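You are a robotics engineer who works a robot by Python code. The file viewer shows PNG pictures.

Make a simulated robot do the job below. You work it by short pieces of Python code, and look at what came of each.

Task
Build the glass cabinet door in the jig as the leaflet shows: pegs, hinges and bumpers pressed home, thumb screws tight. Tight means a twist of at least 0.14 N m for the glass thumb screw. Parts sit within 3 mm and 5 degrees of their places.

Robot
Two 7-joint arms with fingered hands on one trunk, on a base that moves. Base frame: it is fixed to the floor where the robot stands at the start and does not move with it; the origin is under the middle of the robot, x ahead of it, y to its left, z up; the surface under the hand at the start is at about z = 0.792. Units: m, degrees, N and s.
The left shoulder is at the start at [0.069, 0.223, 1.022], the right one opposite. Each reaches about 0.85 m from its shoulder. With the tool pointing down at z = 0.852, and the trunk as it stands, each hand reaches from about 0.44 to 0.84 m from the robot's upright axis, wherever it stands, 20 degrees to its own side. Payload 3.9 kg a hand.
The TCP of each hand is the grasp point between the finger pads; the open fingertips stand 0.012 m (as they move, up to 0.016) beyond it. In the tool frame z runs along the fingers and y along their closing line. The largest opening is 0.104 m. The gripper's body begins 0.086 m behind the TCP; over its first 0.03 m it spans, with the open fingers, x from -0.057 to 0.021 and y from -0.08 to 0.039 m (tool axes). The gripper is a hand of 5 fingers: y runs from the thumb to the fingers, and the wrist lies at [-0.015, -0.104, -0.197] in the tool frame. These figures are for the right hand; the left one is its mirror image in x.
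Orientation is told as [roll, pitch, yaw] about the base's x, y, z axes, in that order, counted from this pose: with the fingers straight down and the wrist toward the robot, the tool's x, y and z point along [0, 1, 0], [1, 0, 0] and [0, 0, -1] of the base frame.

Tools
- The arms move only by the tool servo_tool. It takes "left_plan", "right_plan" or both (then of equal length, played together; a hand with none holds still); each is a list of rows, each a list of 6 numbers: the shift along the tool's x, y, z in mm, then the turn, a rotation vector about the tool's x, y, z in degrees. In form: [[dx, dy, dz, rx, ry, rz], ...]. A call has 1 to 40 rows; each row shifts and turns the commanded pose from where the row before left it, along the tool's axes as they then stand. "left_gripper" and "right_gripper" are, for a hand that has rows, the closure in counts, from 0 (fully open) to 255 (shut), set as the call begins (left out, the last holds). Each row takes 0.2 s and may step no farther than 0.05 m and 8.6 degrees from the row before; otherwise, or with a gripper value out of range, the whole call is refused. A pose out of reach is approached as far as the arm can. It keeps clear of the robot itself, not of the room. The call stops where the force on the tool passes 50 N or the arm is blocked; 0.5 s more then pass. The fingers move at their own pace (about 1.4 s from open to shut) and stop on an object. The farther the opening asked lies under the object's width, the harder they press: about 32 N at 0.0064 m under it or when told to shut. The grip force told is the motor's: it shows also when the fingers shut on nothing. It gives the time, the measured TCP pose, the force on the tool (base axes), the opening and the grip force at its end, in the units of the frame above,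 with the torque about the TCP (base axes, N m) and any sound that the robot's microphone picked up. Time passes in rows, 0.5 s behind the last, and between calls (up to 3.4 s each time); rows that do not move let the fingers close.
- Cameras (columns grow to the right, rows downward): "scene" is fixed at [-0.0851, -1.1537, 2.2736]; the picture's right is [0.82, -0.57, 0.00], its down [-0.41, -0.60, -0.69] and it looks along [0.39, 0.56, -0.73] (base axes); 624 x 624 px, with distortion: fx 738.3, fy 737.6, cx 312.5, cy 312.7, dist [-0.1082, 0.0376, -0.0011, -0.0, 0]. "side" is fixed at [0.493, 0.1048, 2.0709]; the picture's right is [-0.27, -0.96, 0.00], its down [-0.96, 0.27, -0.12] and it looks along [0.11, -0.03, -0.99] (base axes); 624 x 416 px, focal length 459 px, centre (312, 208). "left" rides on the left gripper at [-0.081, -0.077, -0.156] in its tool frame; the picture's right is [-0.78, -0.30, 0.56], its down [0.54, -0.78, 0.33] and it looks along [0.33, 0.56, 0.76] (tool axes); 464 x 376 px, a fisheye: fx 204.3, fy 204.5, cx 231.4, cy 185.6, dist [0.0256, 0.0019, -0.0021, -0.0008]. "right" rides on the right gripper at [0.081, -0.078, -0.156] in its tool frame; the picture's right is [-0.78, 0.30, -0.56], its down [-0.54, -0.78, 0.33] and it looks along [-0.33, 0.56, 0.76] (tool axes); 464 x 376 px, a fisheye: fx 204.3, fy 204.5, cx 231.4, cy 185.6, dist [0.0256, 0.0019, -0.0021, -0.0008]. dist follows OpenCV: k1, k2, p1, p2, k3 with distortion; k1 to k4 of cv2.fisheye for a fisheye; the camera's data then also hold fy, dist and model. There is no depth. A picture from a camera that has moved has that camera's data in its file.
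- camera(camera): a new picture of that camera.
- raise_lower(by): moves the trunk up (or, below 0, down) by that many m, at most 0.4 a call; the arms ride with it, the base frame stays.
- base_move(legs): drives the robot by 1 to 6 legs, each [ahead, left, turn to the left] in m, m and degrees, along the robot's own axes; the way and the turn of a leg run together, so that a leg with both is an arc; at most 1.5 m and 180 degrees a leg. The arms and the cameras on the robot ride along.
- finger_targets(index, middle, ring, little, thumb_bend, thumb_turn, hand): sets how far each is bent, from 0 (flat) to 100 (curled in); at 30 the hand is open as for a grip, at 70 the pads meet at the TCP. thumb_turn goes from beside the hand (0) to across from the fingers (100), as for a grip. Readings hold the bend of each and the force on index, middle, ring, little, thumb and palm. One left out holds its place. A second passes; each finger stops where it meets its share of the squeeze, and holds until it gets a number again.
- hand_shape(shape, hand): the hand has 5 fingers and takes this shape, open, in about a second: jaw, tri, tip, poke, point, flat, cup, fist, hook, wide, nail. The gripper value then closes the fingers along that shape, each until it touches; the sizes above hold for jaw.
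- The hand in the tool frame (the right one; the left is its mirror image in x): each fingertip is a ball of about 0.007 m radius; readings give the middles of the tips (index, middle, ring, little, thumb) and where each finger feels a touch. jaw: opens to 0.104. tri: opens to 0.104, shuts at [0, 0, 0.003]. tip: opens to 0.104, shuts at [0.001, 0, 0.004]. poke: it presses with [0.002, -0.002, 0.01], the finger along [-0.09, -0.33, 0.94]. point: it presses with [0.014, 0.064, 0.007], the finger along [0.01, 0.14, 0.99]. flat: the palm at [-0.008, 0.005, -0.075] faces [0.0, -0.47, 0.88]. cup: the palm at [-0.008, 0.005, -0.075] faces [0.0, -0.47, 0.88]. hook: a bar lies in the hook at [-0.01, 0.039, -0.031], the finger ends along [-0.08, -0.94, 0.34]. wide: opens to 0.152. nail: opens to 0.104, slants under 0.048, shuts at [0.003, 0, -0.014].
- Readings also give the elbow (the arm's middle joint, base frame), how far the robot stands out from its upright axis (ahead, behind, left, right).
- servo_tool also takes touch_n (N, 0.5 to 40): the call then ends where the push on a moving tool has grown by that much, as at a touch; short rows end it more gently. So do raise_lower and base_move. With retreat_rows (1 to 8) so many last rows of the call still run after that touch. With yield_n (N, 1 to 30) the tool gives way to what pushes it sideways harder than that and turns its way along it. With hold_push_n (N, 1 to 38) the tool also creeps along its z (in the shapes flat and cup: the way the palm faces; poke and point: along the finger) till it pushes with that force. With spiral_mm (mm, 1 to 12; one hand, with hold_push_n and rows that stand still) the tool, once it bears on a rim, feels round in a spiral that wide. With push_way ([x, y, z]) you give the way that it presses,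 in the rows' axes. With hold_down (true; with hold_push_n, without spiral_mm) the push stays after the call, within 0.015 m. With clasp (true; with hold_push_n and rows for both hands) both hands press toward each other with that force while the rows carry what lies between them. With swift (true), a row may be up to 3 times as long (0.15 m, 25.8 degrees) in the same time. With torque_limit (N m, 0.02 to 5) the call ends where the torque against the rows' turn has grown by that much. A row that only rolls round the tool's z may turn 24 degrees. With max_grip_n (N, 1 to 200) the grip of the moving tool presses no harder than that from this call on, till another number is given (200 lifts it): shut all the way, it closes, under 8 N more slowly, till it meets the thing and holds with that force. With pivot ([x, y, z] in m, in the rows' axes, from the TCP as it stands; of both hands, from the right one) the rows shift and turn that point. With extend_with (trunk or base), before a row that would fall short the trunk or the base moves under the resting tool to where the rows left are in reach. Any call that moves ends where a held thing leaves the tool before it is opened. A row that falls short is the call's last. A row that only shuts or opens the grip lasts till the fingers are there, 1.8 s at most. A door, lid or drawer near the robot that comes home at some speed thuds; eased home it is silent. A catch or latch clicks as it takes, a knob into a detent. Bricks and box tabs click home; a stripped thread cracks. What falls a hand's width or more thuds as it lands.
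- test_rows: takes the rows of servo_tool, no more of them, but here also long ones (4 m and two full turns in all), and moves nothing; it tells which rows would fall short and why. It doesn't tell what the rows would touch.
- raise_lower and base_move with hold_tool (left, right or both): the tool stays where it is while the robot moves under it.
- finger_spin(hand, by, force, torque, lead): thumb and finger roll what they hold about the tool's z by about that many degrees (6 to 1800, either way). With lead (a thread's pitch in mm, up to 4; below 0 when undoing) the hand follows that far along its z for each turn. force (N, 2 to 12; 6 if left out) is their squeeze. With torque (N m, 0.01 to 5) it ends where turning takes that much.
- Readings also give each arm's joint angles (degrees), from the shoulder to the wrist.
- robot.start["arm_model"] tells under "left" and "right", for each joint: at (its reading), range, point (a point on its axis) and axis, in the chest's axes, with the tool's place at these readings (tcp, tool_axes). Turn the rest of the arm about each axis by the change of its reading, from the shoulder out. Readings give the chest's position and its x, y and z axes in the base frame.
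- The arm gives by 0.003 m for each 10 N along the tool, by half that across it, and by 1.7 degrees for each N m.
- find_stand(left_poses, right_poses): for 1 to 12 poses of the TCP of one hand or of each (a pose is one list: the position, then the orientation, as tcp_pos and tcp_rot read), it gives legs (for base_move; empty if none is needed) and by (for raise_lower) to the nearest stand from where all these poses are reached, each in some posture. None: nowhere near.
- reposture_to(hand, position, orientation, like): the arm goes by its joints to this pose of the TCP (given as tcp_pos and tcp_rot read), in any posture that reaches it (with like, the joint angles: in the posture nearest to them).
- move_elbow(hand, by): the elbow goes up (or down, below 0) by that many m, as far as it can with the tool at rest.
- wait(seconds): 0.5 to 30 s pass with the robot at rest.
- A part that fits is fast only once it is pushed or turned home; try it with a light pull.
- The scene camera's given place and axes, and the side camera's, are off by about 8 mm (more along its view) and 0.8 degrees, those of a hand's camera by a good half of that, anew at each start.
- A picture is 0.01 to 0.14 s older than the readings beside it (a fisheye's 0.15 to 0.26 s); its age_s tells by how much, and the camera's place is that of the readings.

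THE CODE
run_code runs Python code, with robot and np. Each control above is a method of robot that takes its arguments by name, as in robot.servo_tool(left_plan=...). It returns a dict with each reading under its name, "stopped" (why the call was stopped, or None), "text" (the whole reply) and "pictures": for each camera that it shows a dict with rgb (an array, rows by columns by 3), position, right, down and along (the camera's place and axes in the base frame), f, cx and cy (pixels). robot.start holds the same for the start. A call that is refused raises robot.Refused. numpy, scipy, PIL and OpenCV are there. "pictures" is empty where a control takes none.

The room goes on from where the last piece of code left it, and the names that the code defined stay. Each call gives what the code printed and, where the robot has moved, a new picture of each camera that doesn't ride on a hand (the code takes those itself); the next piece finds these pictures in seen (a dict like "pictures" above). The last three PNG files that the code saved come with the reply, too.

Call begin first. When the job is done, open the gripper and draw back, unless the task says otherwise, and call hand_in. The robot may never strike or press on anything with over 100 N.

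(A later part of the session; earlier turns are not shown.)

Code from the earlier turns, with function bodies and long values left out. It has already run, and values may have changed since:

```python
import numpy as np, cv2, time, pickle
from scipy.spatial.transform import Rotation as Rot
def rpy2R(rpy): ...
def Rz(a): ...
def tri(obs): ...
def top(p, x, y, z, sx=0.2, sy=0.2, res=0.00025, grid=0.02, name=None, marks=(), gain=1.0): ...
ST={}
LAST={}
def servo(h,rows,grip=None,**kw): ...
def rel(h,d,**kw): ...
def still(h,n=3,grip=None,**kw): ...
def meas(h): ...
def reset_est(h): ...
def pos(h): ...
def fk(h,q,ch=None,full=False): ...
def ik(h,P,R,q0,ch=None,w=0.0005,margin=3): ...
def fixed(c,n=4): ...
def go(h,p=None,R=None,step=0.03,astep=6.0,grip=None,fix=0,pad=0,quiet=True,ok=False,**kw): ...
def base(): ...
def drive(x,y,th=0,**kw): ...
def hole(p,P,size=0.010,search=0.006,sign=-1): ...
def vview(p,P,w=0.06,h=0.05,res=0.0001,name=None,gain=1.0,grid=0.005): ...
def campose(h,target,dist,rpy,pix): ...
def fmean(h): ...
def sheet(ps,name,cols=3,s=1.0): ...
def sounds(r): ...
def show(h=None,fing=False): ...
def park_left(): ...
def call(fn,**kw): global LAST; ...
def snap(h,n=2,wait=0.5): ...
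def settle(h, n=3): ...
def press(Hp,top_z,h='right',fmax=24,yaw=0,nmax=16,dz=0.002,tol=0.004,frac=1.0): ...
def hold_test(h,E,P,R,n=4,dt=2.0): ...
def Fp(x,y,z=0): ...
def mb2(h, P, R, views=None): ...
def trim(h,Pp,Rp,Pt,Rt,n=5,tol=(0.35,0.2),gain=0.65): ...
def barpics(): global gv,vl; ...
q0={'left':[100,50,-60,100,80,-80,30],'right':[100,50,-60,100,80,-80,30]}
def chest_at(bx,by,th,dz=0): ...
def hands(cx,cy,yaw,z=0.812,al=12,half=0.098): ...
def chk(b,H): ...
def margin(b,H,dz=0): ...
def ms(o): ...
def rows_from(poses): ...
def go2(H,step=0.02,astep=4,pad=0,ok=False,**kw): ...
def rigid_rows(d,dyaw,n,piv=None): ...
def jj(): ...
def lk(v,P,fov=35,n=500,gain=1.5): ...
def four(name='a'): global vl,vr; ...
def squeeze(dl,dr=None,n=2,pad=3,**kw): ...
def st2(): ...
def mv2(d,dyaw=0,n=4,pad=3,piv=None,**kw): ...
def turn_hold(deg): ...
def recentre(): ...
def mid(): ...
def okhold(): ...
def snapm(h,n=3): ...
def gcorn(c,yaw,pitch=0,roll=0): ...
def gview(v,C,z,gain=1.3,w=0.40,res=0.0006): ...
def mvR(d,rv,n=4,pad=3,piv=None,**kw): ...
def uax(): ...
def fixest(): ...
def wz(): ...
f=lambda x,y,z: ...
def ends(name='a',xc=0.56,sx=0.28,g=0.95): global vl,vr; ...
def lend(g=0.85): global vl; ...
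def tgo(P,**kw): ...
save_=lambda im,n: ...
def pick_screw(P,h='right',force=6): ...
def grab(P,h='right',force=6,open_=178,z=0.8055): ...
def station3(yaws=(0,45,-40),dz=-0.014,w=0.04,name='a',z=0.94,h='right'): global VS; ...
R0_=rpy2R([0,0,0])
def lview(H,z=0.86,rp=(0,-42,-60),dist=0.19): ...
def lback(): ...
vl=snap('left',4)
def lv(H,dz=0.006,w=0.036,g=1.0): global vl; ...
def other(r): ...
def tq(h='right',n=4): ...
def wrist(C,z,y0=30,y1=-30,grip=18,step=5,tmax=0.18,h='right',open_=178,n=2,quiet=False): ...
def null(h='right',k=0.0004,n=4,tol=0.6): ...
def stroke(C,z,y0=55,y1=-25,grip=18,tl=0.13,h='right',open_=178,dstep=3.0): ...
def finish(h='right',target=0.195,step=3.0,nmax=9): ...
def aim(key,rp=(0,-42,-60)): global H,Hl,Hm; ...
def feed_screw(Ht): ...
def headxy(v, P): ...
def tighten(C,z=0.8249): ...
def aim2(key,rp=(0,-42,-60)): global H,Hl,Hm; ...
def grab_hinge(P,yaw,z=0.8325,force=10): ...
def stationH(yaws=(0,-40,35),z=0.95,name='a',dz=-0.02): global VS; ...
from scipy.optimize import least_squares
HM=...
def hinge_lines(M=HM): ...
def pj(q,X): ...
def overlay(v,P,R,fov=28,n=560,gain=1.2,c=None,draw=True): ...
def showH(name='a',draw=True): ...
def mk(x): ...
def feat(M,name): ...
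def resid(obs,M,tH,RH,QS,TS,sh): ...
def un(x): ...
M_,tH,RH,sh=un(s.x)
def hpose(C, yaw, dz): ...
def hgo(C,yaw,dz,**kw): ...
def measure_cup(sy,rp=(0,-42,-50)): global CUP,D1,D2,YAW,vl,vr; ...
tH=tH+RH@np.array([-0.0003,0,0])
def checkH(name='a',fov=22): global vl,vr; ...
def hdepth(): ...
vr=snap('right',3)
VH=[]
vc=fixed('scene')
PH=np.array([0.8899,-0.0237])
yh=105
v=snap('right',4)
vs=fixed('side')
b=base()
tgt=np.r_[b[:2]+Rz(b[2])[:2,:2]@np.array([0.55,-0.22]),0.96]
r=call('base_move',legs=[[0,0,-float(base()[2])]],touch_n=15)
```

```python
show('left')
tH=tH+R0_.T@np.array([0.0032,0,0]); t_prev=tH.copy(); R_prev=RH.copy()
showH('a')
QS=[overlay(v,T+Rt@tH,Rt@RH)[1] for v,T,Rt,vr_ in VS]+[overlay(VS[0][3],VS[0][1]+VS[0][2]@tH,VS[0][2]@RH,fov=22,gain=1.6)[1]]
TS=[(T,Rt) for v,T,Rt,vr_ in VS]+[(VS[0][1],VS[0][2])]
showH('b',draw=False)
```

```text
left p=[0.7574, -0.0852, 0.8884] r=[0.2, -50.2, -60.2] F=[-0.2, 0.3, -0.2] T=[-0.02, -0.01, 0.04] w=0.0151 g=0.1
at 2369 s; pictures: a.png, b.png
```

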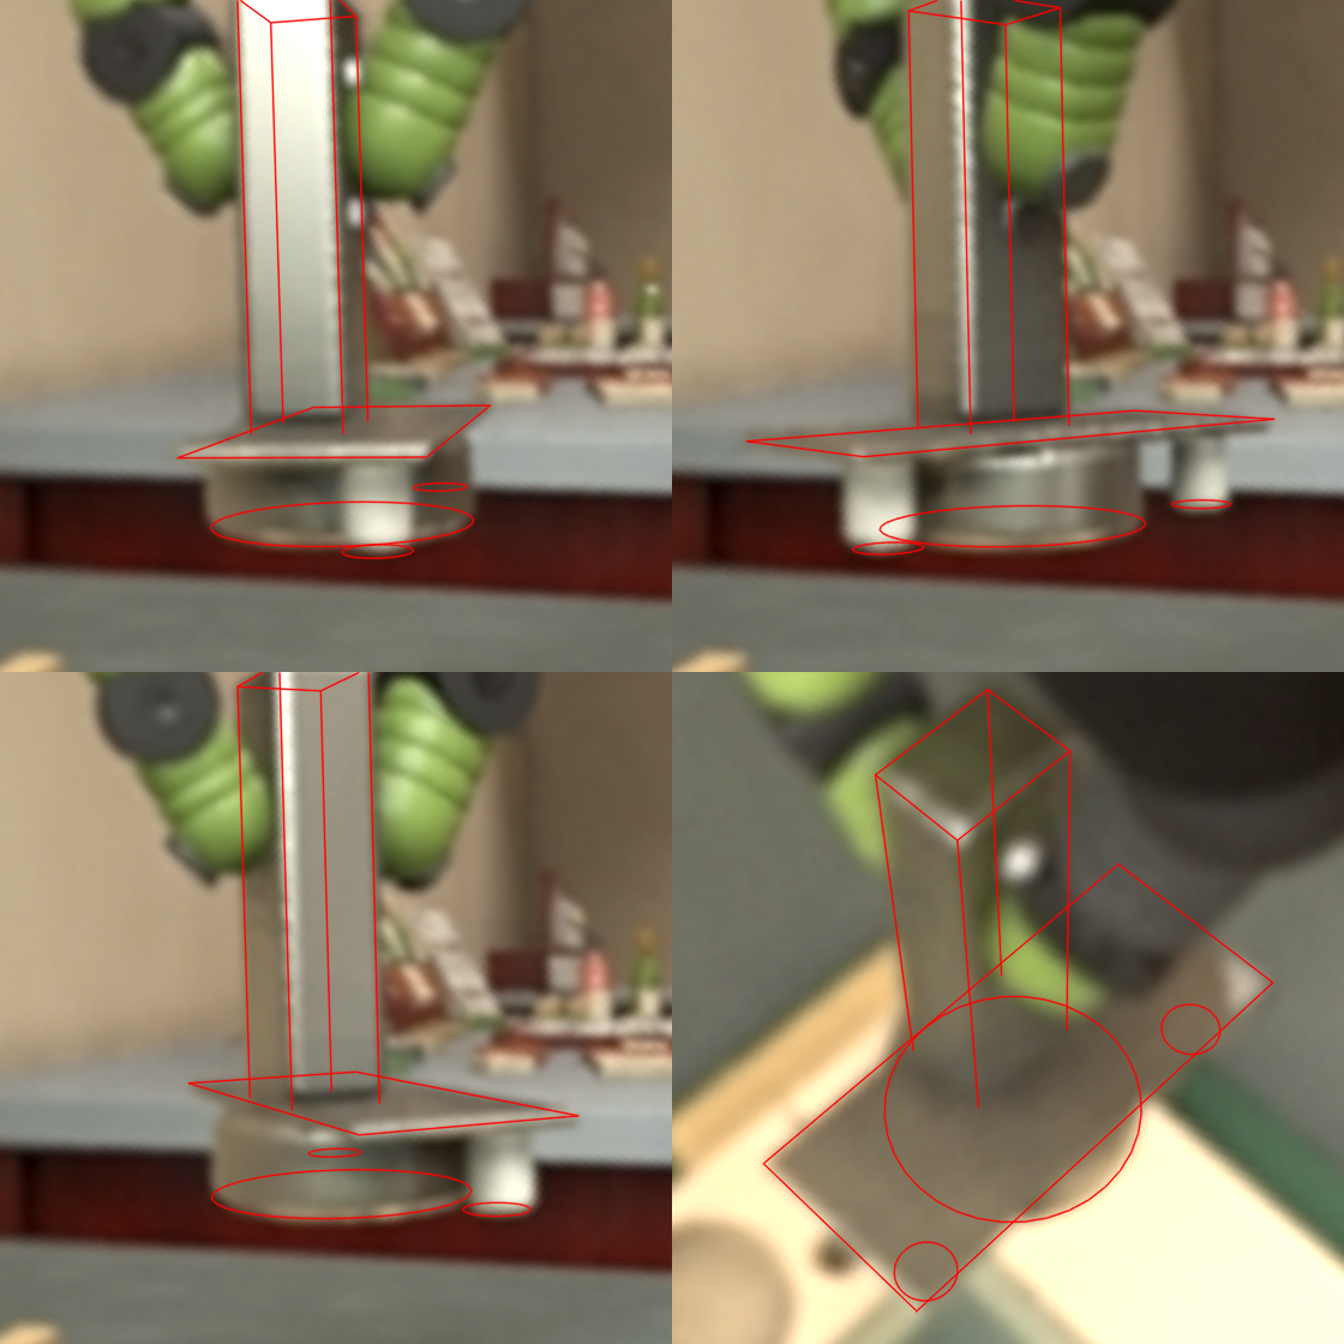

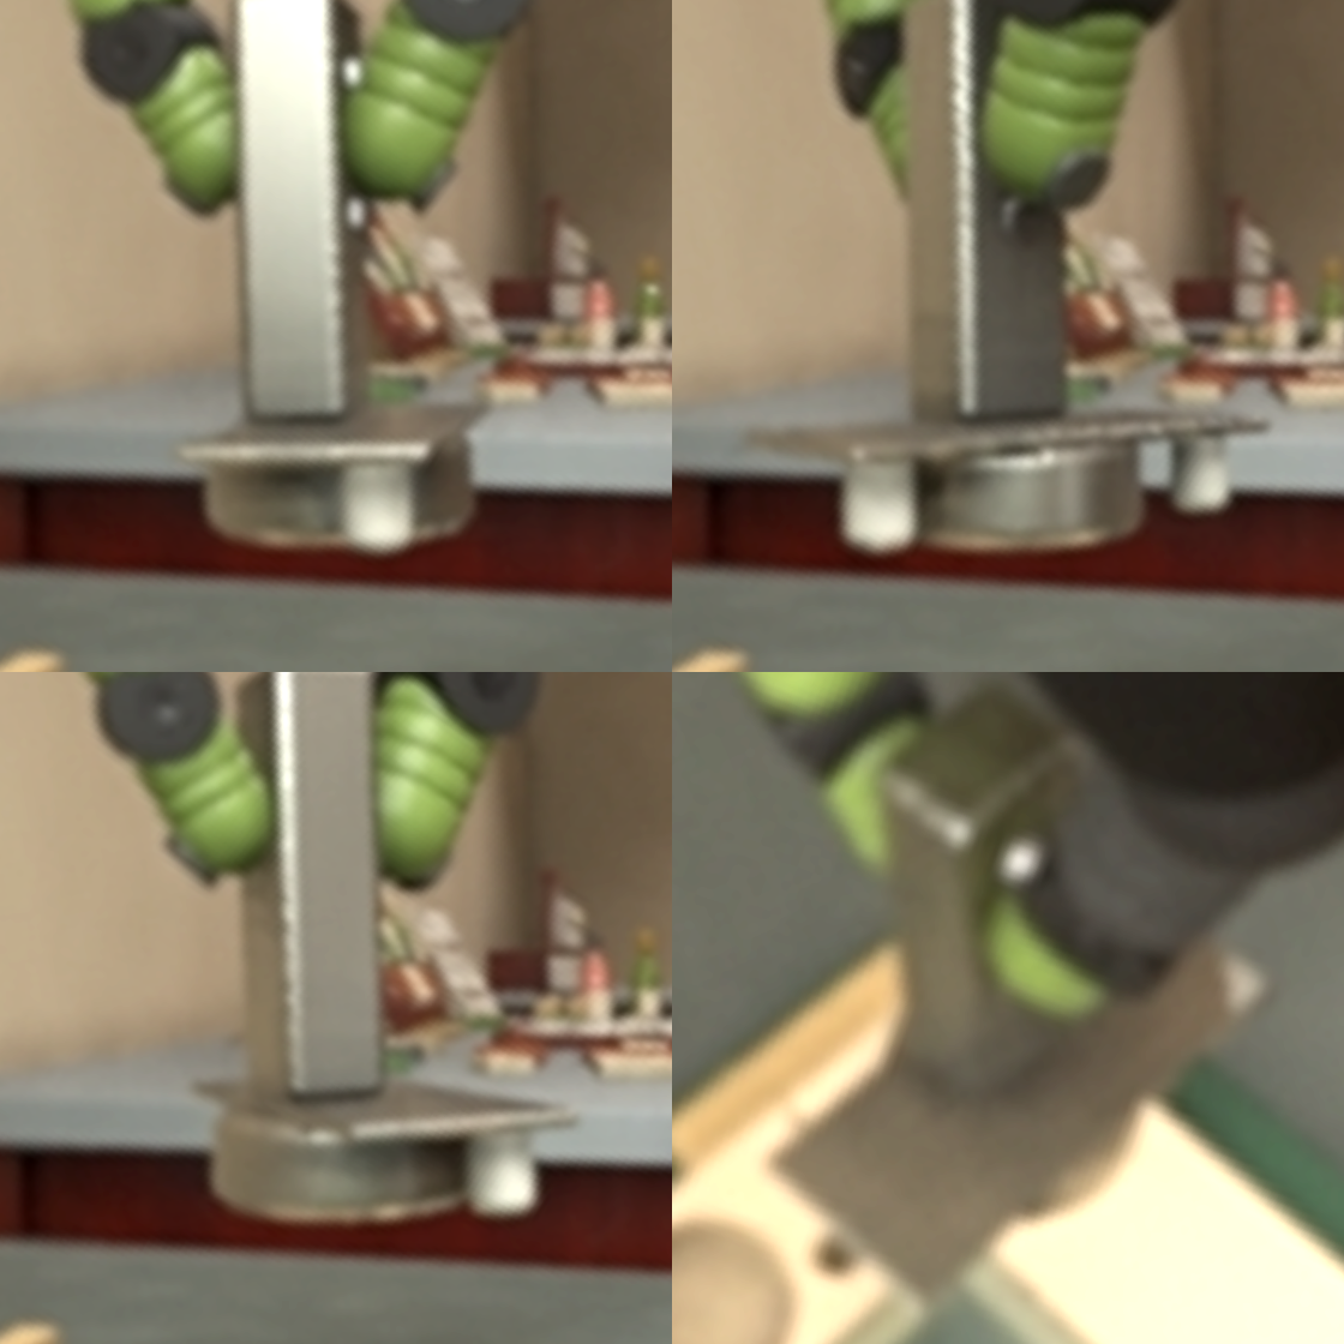

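```python
obs=[(0,'f++',180,450,1),(0,'f-+',428,449,1),(0,'d+',379,549,1),(0,'cl',206,495,1),(0,'cr',472,490,1),(0,'p++',238,30,1),(0,'p++',247,410,1),(0,'p-+',332,30,.7),(0,'p-+',342,400,.7),(0,'p--',368,350,.7),(0,'f--',488,409,.5),
     (1,'d+',208,550,1),(1,'d-',528,510,1),(1,'cr',470,490,1),(1,'p++',236,50,1),(1,'p++',242,400,1),(1,'p--',394,400,1),(1,'f++',74,436,.6),(1,'f--',598,422,.6),(1,'p-+',290,30,.6),(1,'p-+',298,400,.6),
     (2,'d+',502,542,1),(2,'cl',213,490,1),(2,'f-+',578,443,1),(2,'f+-',192,412,.6),(2,'p-+',372,28,1),(2,'p-+',381,408,1),(2,'p+-',247,388,.7),
     (3,'f++',96,491,1),(3,'f-+',251,630,1),(3,'f--',597,309,.7),(3,'t++',210,103,1),(3,'t-+',286,166,1)]
t0=t_prev.copy(); Rg=R_prev.copy()
un2=lambda x:(t0+x[:3]/1000,Rot.from_rotvec(np.radians(x[3:6])).as_matrix()@Rg,x[6:8])
s=least_squares(lambda x:np.r_[resid(obs,HM,*un2(x)[:2],QS,TS,x[6:8]),x[6:8]*0.2],np.zeros(8),loss='soft_l1',f_scale=3)
tH,RH,sh=un2(s.x); print(s.x.round(2),np.round(s.fun,1)); print('hinge in base axes at yaw 0:',R0_@tH,np.degrees(Rot.from_matrix(R0_@RH).as_rotvec()))
C2=Fp(0.114,-0.122,0.02)
P,c,D=campose('left',C2,0.17,[0,-38,-45],(350,130)); print(P,c)
P[2]=0.865; Rl=rpy2R([0,-38,-45]); print('wrist',P+Rl@np.array([0.015,-0.104,-0.197]),'hand back',P+Rl@np.array([0.058,-0.068,-0.1]))
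```

```text
[ 0.22 -0.47 -0.78 -0.14  0.39 -0.32  2.45 -3.66] [-1.1  2.5  0.9  2.8 -0.4  0.7  1.9 -0.   1.6  2.8  0.6  0.3 -1.6  0.2 -1.3  4.5 -0.5 -1.9 -0.8 -0.   0.8  0.3 -0.1 -1.5  0.7  0.8 -1.3 -0.  -1.2 -3.  -1.7
 -2.1  1.8 -3.1 -2.3 -0.4 -1.5 -1.   1.2 -3.7  1.  -3.6  8.4  2.8  0.5 -2.3 -2.4  3.6 -0.2  0.5 -0.7]
hinge in base axes at yaw 0: [-0.0039  0.0006 -0.039 ] [0.1414 1.566  1.146 ]
[ 0.7786 -0.0293  0.7991] [0.6168 0.0198 0.8726]
wrist [0.6455 0.125  0.9562] hand back [0.7382 0.0931 0.9019]
at 2369 s; pictures: none, as the robot has not moved
```

```python
go('left',pos('left')+[-0.02,0.03,0.08],None,touch_n=4)
def measure_cup2(C,rp=(0,-38,-50),z=0.885):
    global vr,vl
    D=[C+[-0.0098,0.025,0],C+[-0.0098,-0.025,0]]
    hgo(C+[0.03,-0.03,0],0,0.06,step=0.015); hgo(C+[0.025,-0.025,0],0,0.025,step=0.008); settle('right',2)
    vr=snap('right',4); Dr=[hole(vr,d,0.008,0.004) for d in D]; print('right',Dr,'prior',D)
    P,c,_=campose('left',C,0.19,list(rp),(350,130)); go('left',[P[0],P[1],0.96],list(rp),touch_n=4); go('left',[P[0],P[1],z],list(rp),step=0.01,touch_n=3)
    settle('left',2); vl=snap('left',4); Dl=[hole(vl,d,0.008,0.006) for d in D]; print('left',Dl)
    sheet([top(v,C[0],C[1],0.812,0.06,0.08,res=0.00012,grid=0.005) for v in (vr,vl)],'b',2,1.0)
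    return Dr,Dl
Dr,Dl=measure_cup2(C2)
CUP=(Dr[0]+Dr[1])/2+[0.0095,0,0]; d=Dr[0]-Dr[1]; YAW=0.5*np.degrees(np.arctan2(-d[0],d[1])); print(CUP,YAW)
assert np.linalg.norm(CUP-C2)<0.003
hgo(CUP,YAW,0.025,step=0.008); hgo(CUP,YAW,0.004,step=0.002,touch_n=2); checkH()
```

```text
right [array([ 0.6801, -0.0959,  0.812 ]), array([ 0.68 , -0.146,  0.812])] prior [array([ 0.681 , -0.0957,  0.812 ]), array([ 0.681 , -0.1457,  0.812 ])]
left [array([ 0.6792, -0.0967,  0.812 ]), array([ 0.6791, -0.1471,  0.812 ])]
[ 0.6896 -0.1209  0.812 ] -0.013760128403387296
hinge origin [ 0.6898 -0.121   0.8288] [ 0.009   0.0752 -0.11  ]
at 2390 s; pictures: scene, side, b.png, a.png
```

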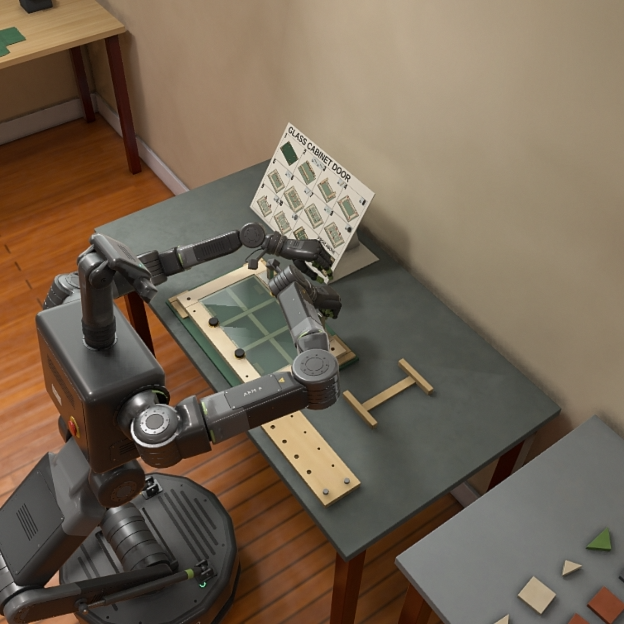

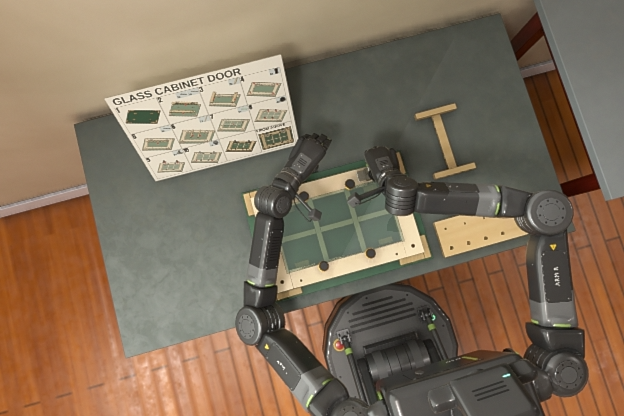

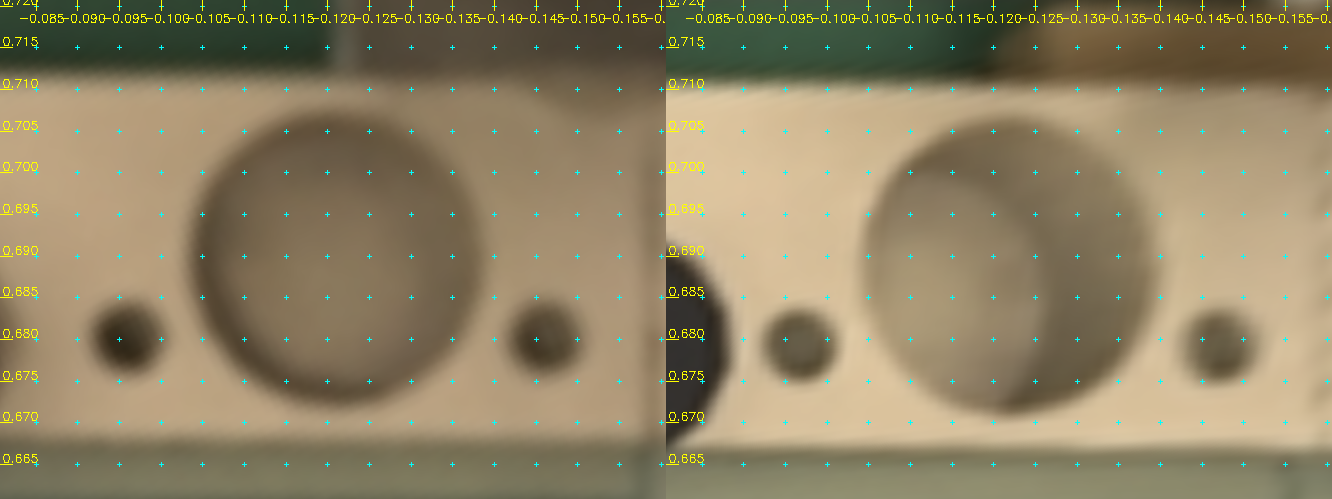

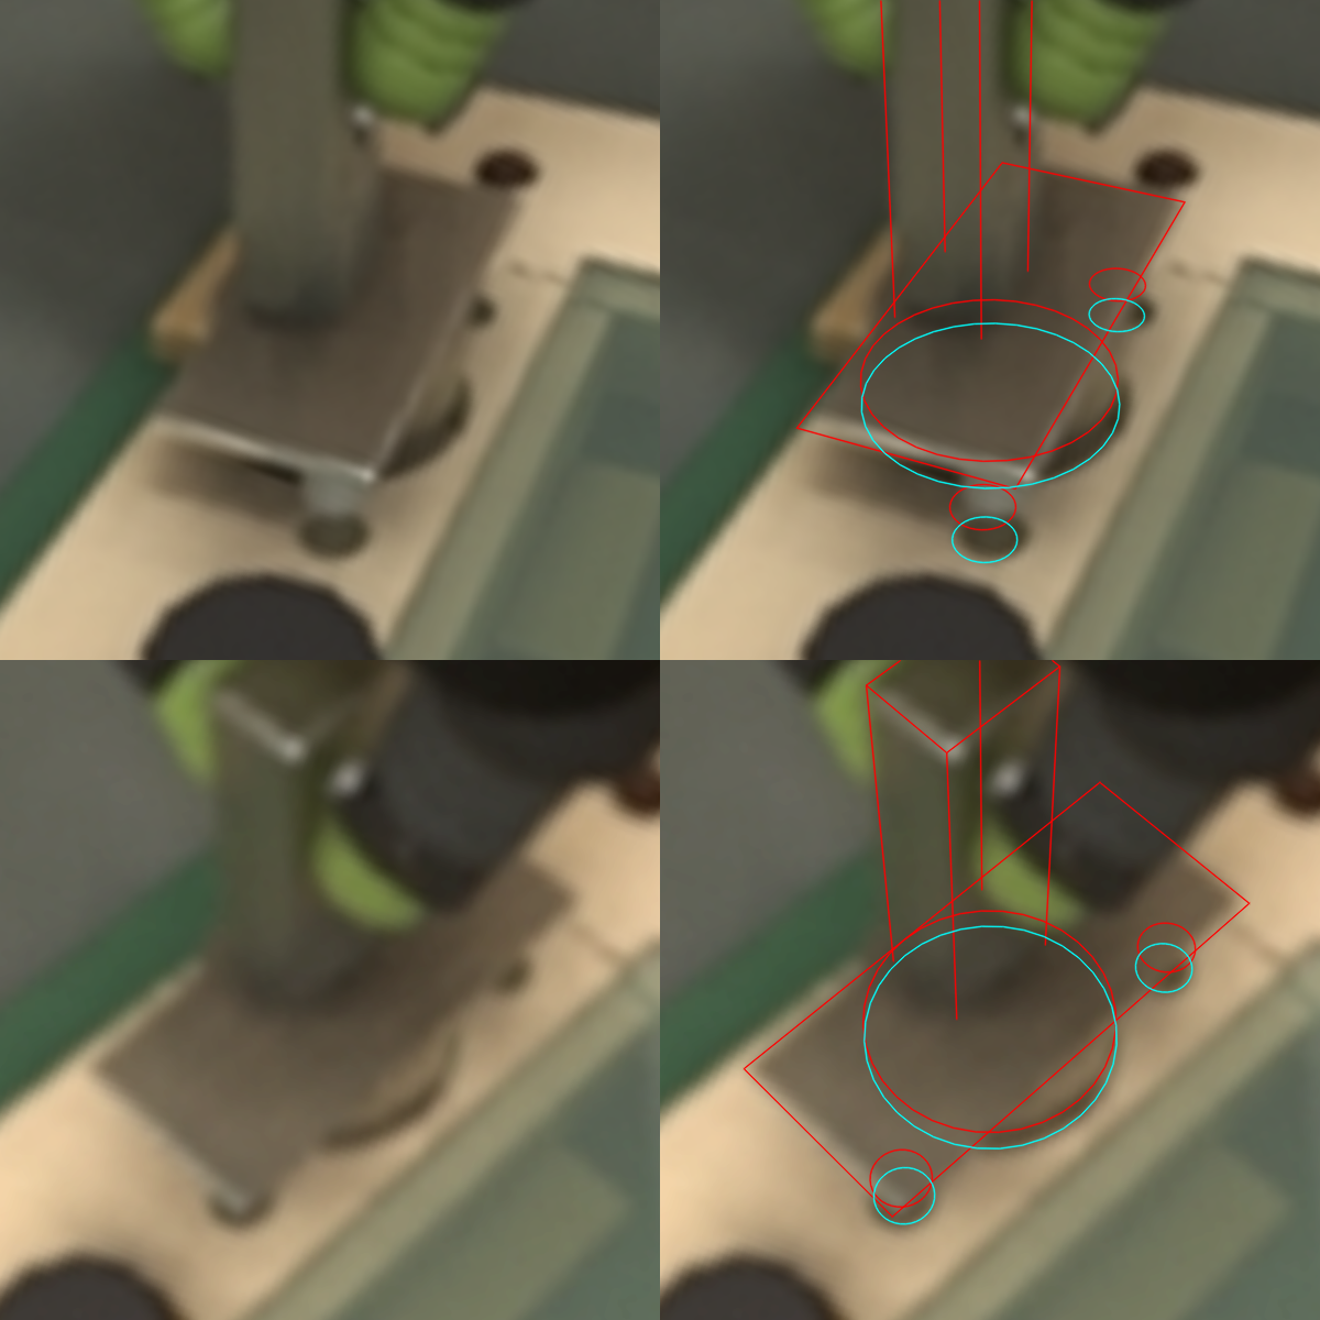

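```python
YAW=-1.2
hgo(CUP,YAW,0.003,step=0.001)
r=hgo(CUP,YAW,-0.0145,step=0.0005,touch_n=2.5,ok=True); still('right',3); print('depth',round(hdepth(),4),fmean('right'),ST['right_torque'],sounds(r))
checkH()
```

```text
right p=[0.691, -0.1222, 0.8525] r=[-0.4, -1.7, -2.2] F=[1.1, 0.6, 1.5] T=[0.01, 0.01, 0.01] w=0.0101 g=10.4
   STOPPED: stopped in row 30 (right hand): the force on the tool changed by as much as was asked; the commanded pose now 
depth 0.0113 [0.53 0.88 1.02] [-0.03, -0.02, -0.01] []
hinge origin [ 0.6896 -0.121   0.8134] [-0.0739 -0.0331 -1.1637]
at 2399 s; pictures: scene, side, a.png
```

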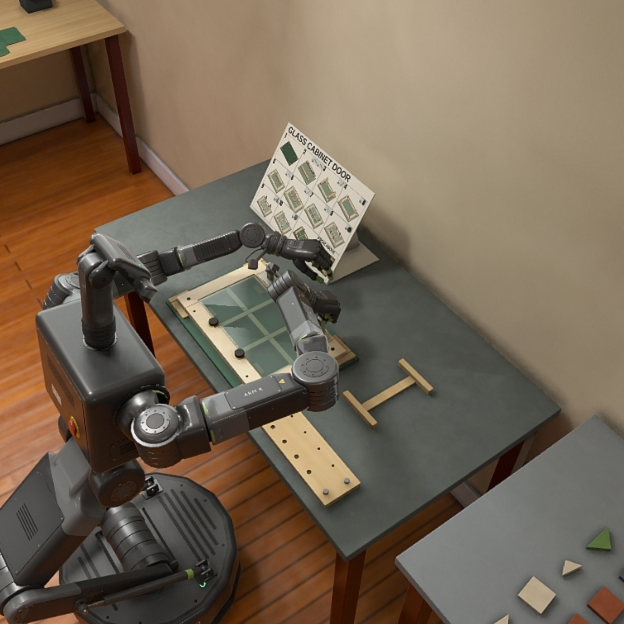

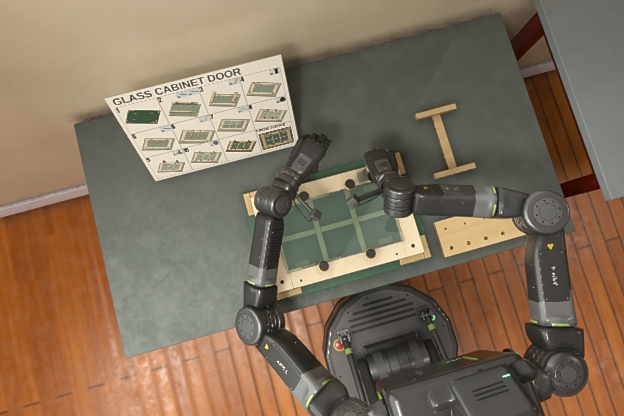

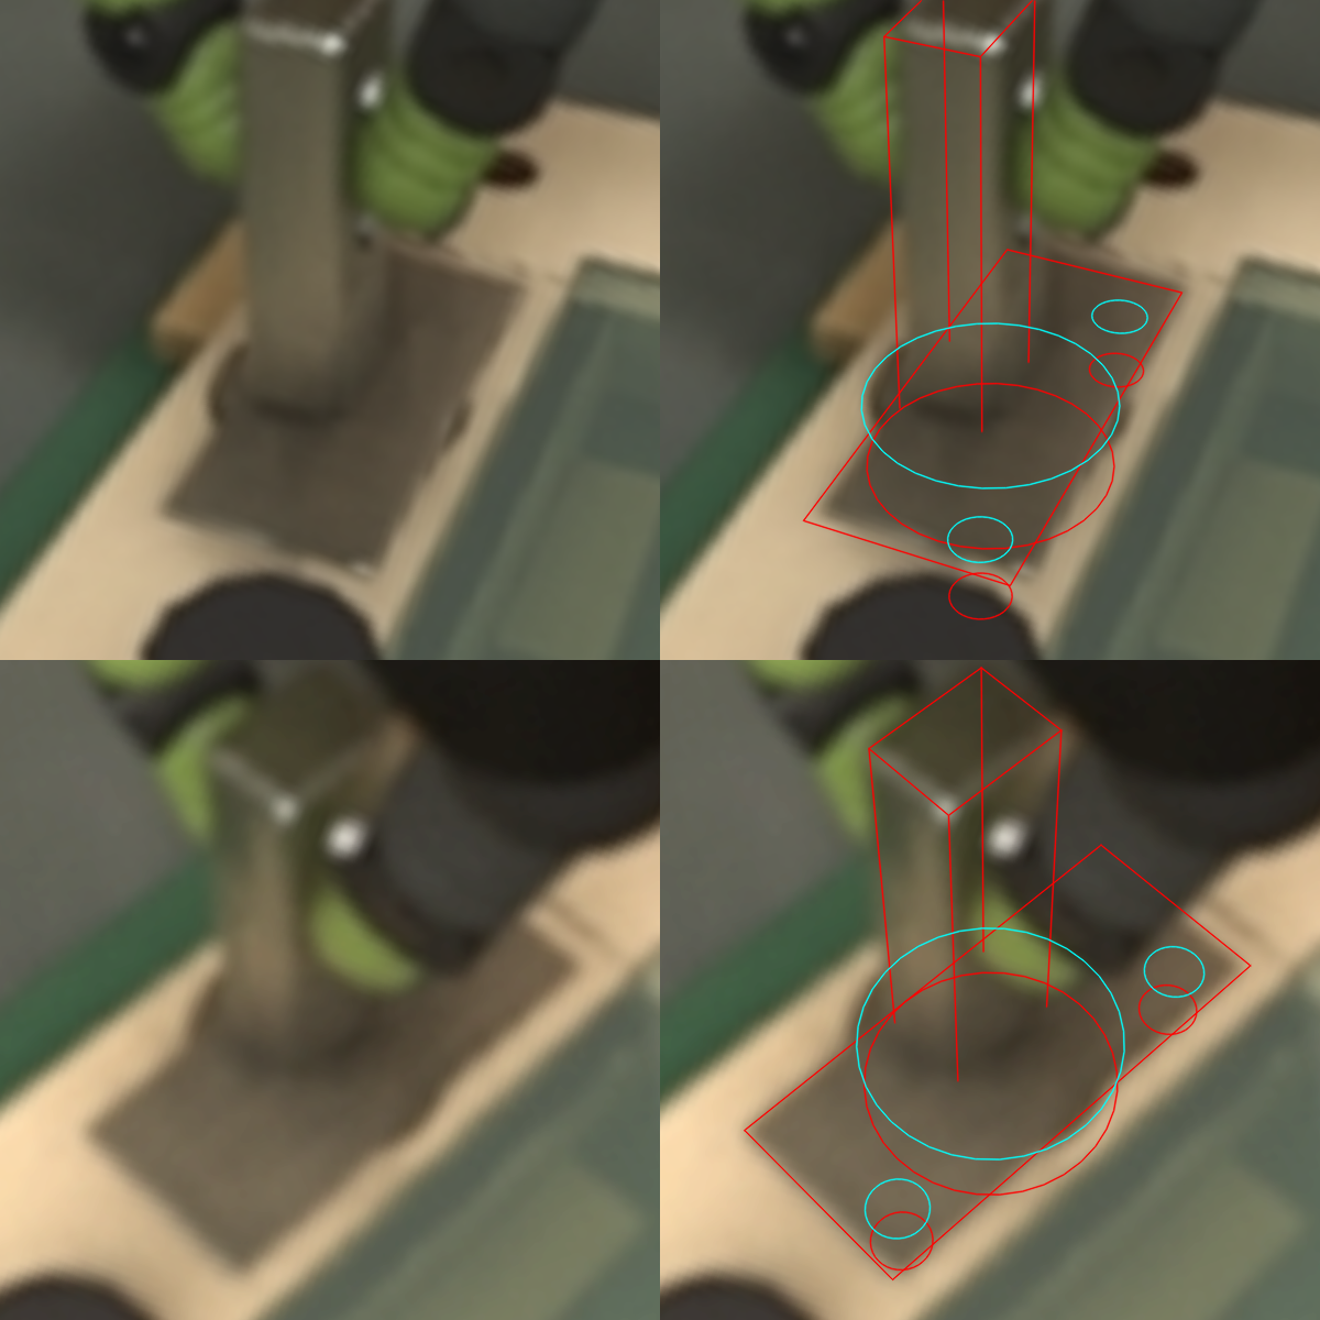

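```python
still('right',4,grip=180); print(sounds(LAST)); reset_est('right')
rel('right',[0,0,0.06],step=0.008,touch_n=3)
imB=lv(CUP+[-0.003,0.0,0],dz=0.005,w=0.07)
heard=press([0.6925,-0.1210],0.869,'right',fmax=22); print(heard)
imC=lv(CUP+[-0.003,0.0,0],dz=0.005,w=0.07); sheet([imB,imC],'a',2,1.6)
```

```text
[]
tip over [ 0.6929 -0.1218  0.882 ] [0.0028 0.0009 0.0031]
first touch, top z 0.8694 [-0.4  0.4  0.9] True
[(3.5, 0.8744), (7.3, 0.8752), 'snap', (12.9, 0.8768), (13.6, 0.8786), (18.5, 0.8753), (19.5, 0.8753), (22.4, 0.8759)] [ 0.688  -0.1191  0.8759] [[-0.0002, -0.0036, 0.0081], None, None, None, None]
[('heard', 'snap')]
at 2427 s; pictures: scene, side, a.png
```

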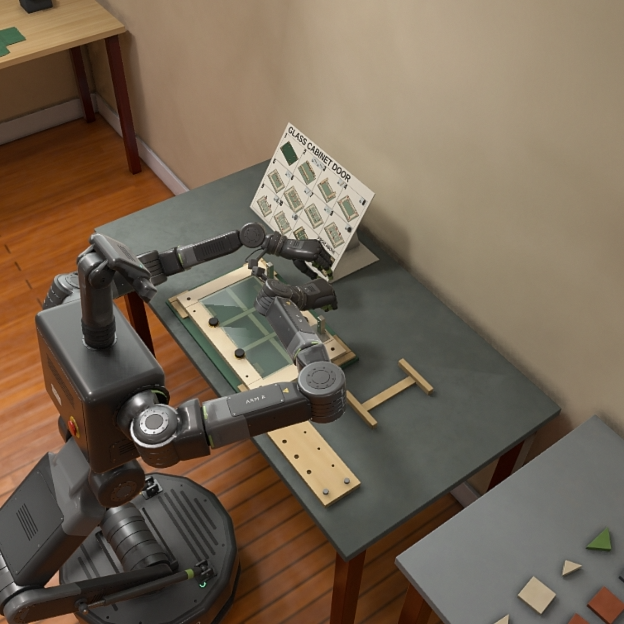

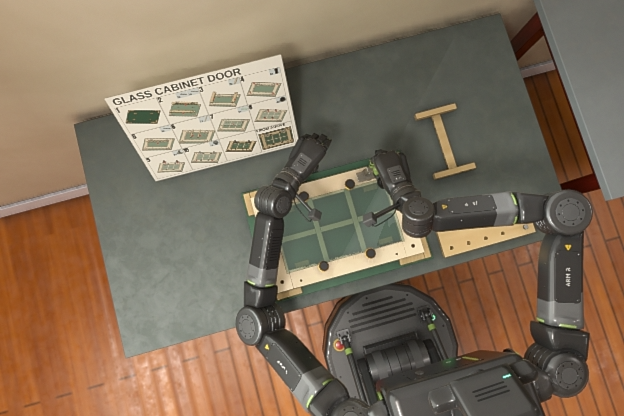

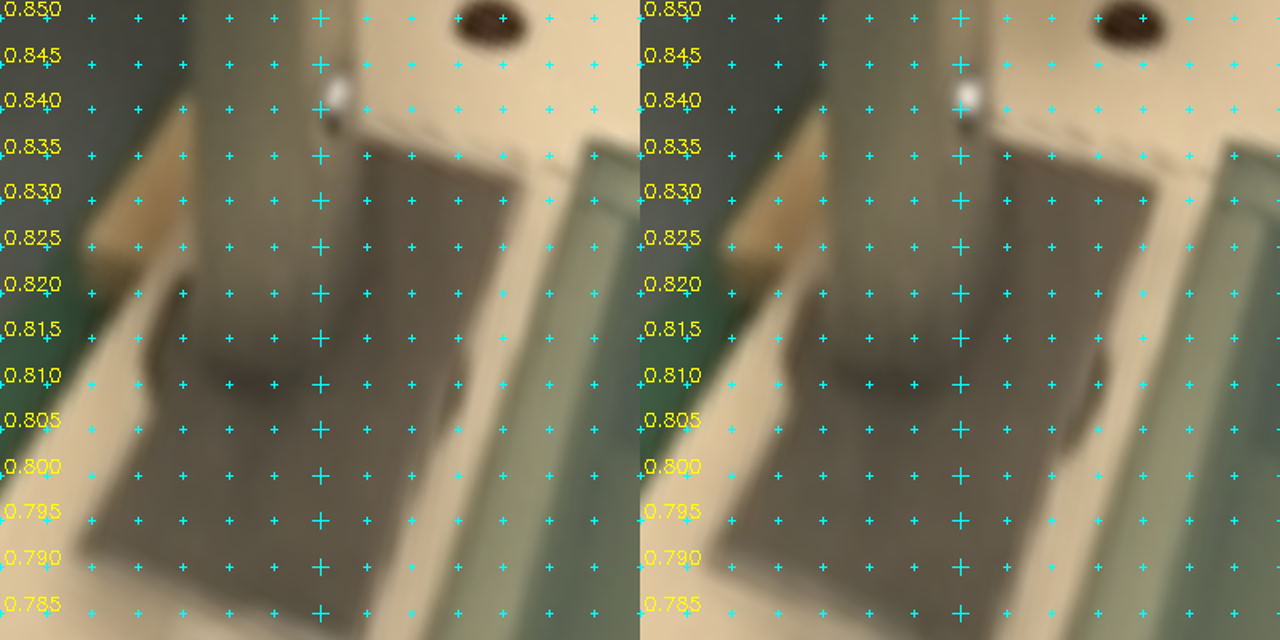

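```python
go('left',pos('left')+[-0.02,0.01,0.09],None,touch_n=4); go('left',[0.60,0.14,1.0],[0,-10,0]); go('right',[0.60,-0.30,0.96],[0,0,0])
call('hand_shape',shape='tip',hand='right')
drive(-0.04,-0.36)
BP=[np.array([0.487,-0.510,0.80]),np.array([0.4325,-0.508,0.80])]
go('right',[0.535,-0.585,0.90],[0,0,0],grip=200); go('right',[0.535,-0.585,0.85],[0,0,0],step=0.015); settle('right',2); v1=snap('right',4)
go('right',[0.55,-0.60,0.95],[0,0,0])
rp=[0,-42,-60]; P,c,D=campose('left',[0.46,-0.51,0.80],0.17,rp,(350,130)); print(P,c)
go('left',[P[0],P[1]+0.03,0.95],rp); go('left',[P[0],P[1],0.85],rp,step=0.015,touch_n=3); settle('left',2); v2=snap('left',4); print(ST['left_elbow'],v1['position'],v2['position'])
sheet([top(v1,p[0],p[1],0.802,0.04,0.04,res=0.0001,grid=0.005,gain=1.3) for p in BP]+[vview(v2,p,0.04,0.04,res=0.0001,gain=1.1) for p in BP],'a',2,1.5)
```

```text
base [-0.0478 -0.3568 -0.1   ] [-0.0321, -0.3561, 1.0738] None
[ 0.5689 -0.4453  0.787 ] [ 0.423  -0.3518  0.85  ]
[0.2659, -0.0403, 0.8826] [ 0.4533 -0.5088  1.0037] [ 0.4221 -0.354   0.9145]
at 2455 s; pictures: scene, side, a.png
```

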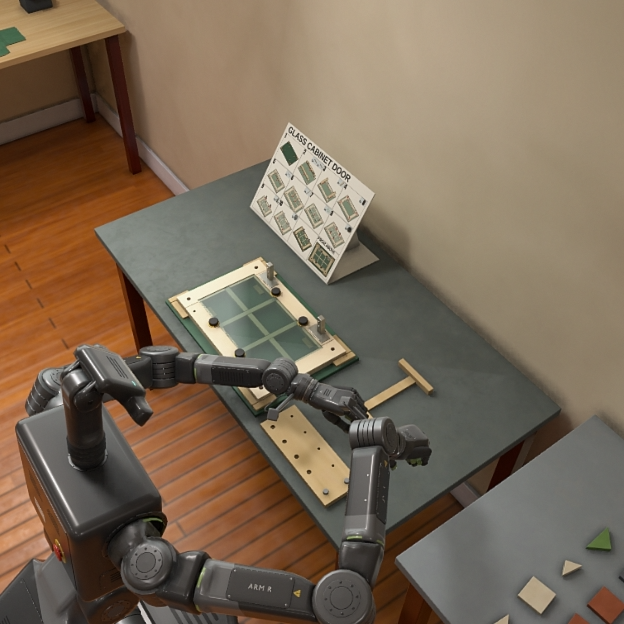

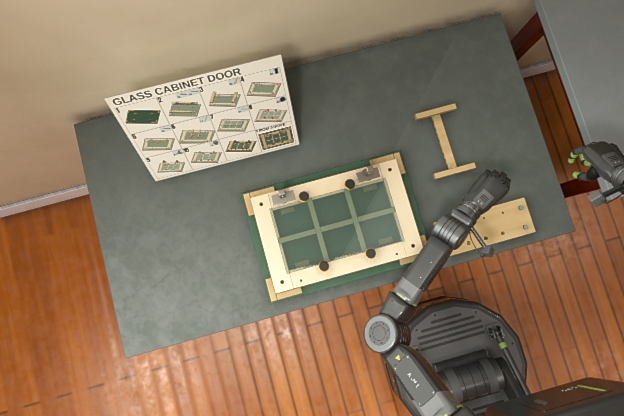

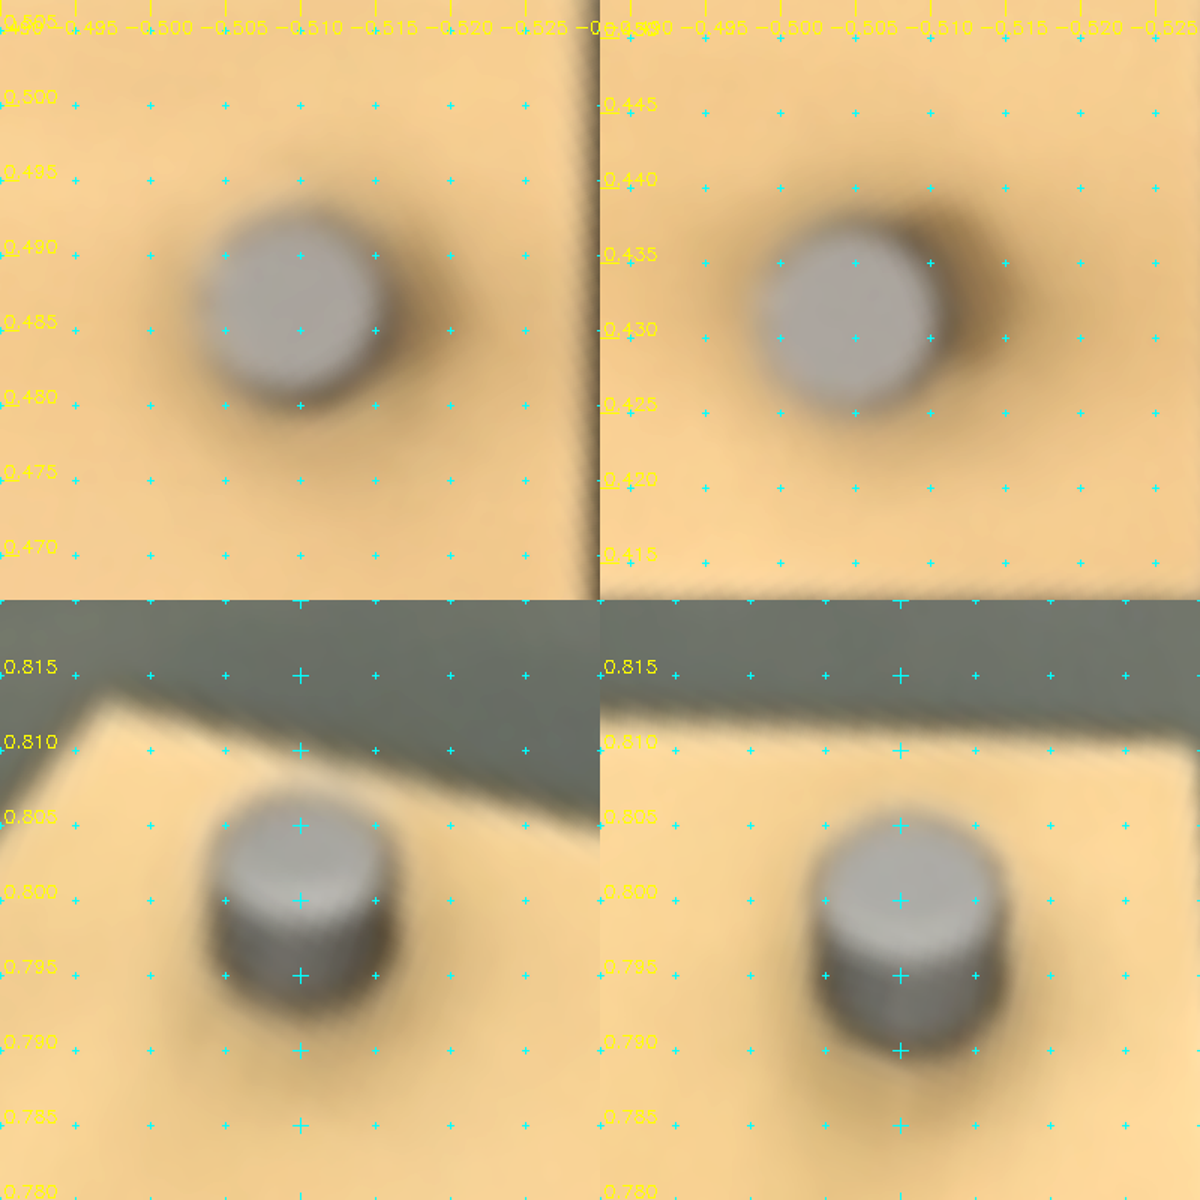

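```python
BP=[np.array([0.4862,-0.5095,0.803]),np.array([0.4317,-0.5045,0.803])]
go('left',pos('left')+[0,0.02,0.0],None)
call('hand_shape',shape='nail',hand='right')
for g in (225,215,200,190):
    still('right',4,grip=g); print(g,ST['right_width'],ST['right_fingertips'][0],ST['right_fingertips'][4])
go('right',[BP[0][0],BP[0][1],0.88],[0,0,0],touch_n=4); go('right',[BP[0][0],BP[0][1],0.815],[0,0,0],step=0.008,touch_n=2,grip=198); settle('right',2)
print(ST['right_width'],ST['right_fingertips'][0],ST['right_fingertips'][4])
vl=snap('left',4); vr=snap('right',4,0)
sheet([vview(vl,BP[0]+[0,0,0.012],0.06,0.06,res=0.0001,gain=1.2),top(vr,BP[0][0],BP[0][1],0.803,0.06,0.06,res=0.0001,grid=0.005,gain=1.3)],'a',2,1.1)
```

```text
225 0.0124 [0.0028, 0.0128, -0.0132] [0.0024, -0.0151, -0.0151]
215 0.0157 [0.0035, 0.0145, -0.0125] [0.0019, -0.0156, -0.0149]
200 0.0224 [0.0034, 0.0187, -0.0144] [0.0027, -0.0188, -0.0142]
190 0.0262 [0.0031, 0.0196, -0.0141] [0.0031, -0.0207, -0.0147]
0.0235 [0.0026, 0.0191, -0.0138] [0.0019, -0.02, -0.0157]
at 2474 s; pictures: scene, side, a.png
```

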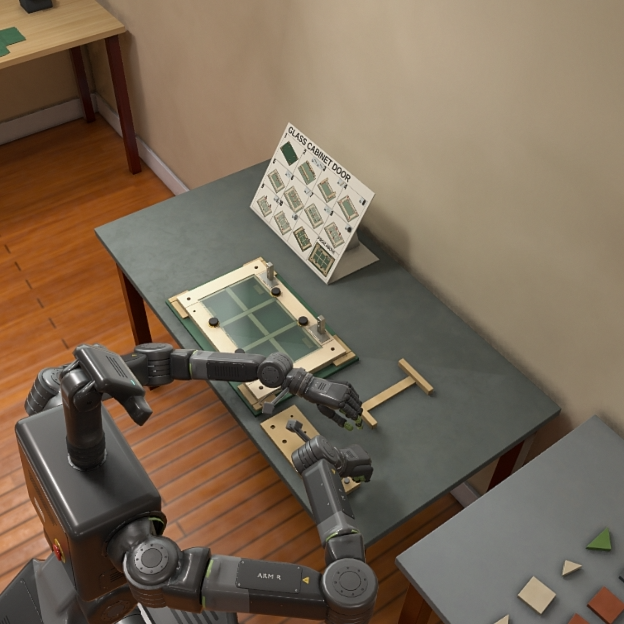

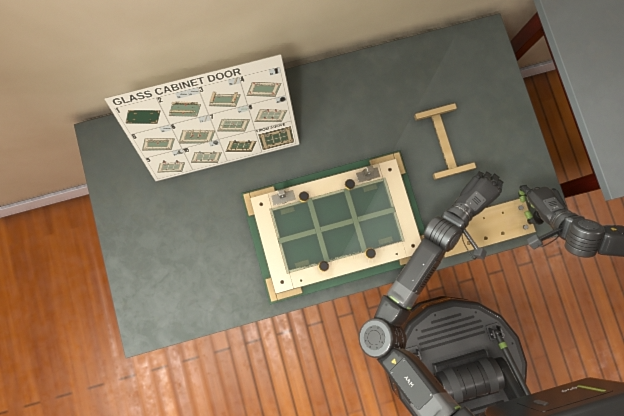

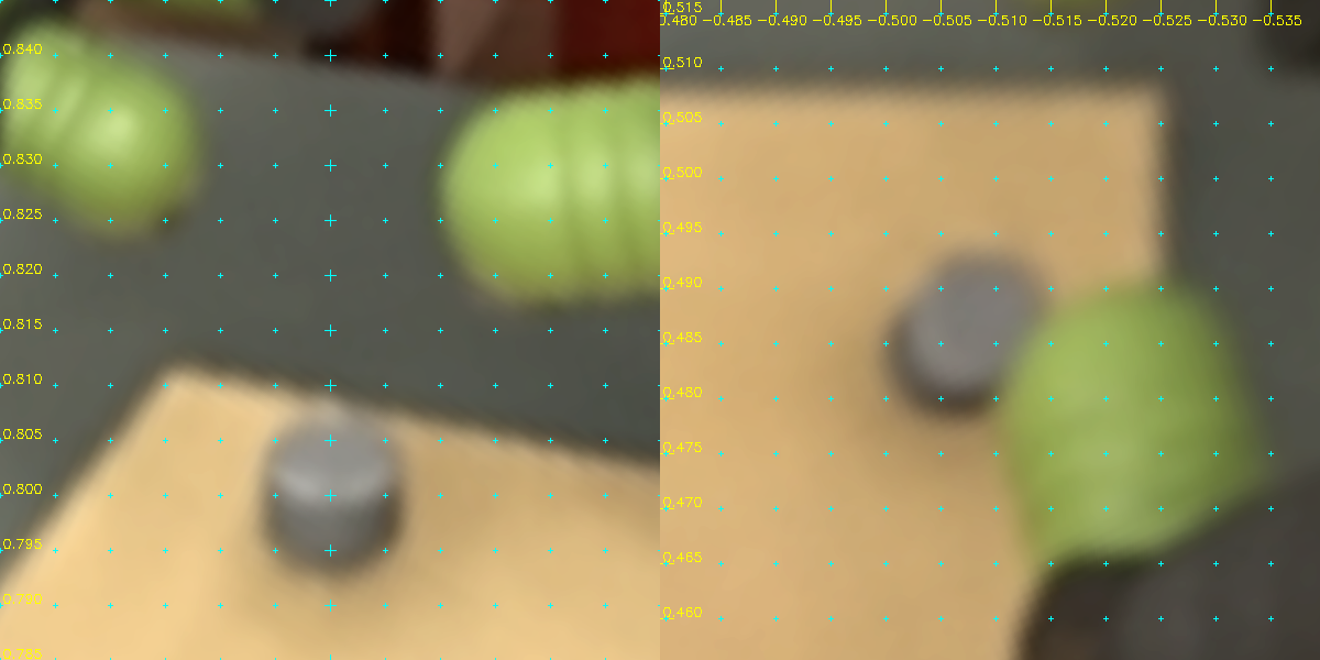

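```python
def grab_b(P,open_=198):
    T=[P[0]+0.0002,P[1]-0.0026]
    go('right',[*T,0.803],[0,0,0],step=0.003,grip=open_,touch_n=2)
    go('right',[*T,0.786],[0,0,0],step=0.0008,touch_n=1.5,ok=True); still('right',2); print('down',meas('right')[0],fmean('right'),LAST.get('right_touch'))
    im0=lv(P,dz=0.003,w=0.05,g=1.2)
    r=servo('right',[[0]*6]*4,hold_push_n=3); print('push',meas('right')[0],ST['right_force'],LAST.get('right_touch'))
    r=servo('right',[[0]*6]*8,255,hold_push_n=3,max_grip_n=5); print('shut',meas('right')[0],ST['right_force'],ST['right_width'],ST['right_grip_force'],ST['right_fingertips'][0],ST['right_fingertips'][4],LAST.get('right_touch'))
    im1=lv(P,dz=0.003,w=0.05,g=1.2)
    rel('right',[0,0,0.016],step=0.004); print('lift',ST['right_width'],ST['right_grip_force'],LAST.get('right_touch'))
    im2=lv(P,dz=0.012,w=0.05,g=1.2)
    sheet([im0,im1,im2],'a',3,1.3)
grab_b([0.4864,-0.509,0.803])
```

```text
right p=[0.486, -0.511, 0.7898] r=[-0.1, -0.1, 0.1] F=[-0.1, 0.1, 0.7] T=[0.02, 0.01, 0.0] w=0.0239 g=0.0
   STOPPED: stopped in row 19 (right hand): the force on the tool changed by as much as was asked; the commanded pose now 
down [ 0.487  -0.5115  0.7882] [0.15 0.35 0.43] [[0.0055, 0.0148, -0.0075], None, None, None, None]
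push [ 0.4873 -0.5115  0.7878] [0.3, -0.7, 2.2] [[0.0064, 0.0145, -0.0068], None, None, None, None]
shut [ 0.4861 -0.5118  0.7887] [1.3, 0.5, 2.1] 0.0101 4.9 [0.0027, 0.0107, -0.0141] [0.0027, -0.0137, -0.0159] [[0.0038, 0.0091, -0.0107], None, None, None, [0.0024, -0.0071, -0.0139]]
lift 0.0072 3.2 [[0.0017, 0.0052, -0.0083], None, None, None, [0.0023, -0.0085, -0.0099]]
at 2486 s; pictures: scene, side, a.png
```

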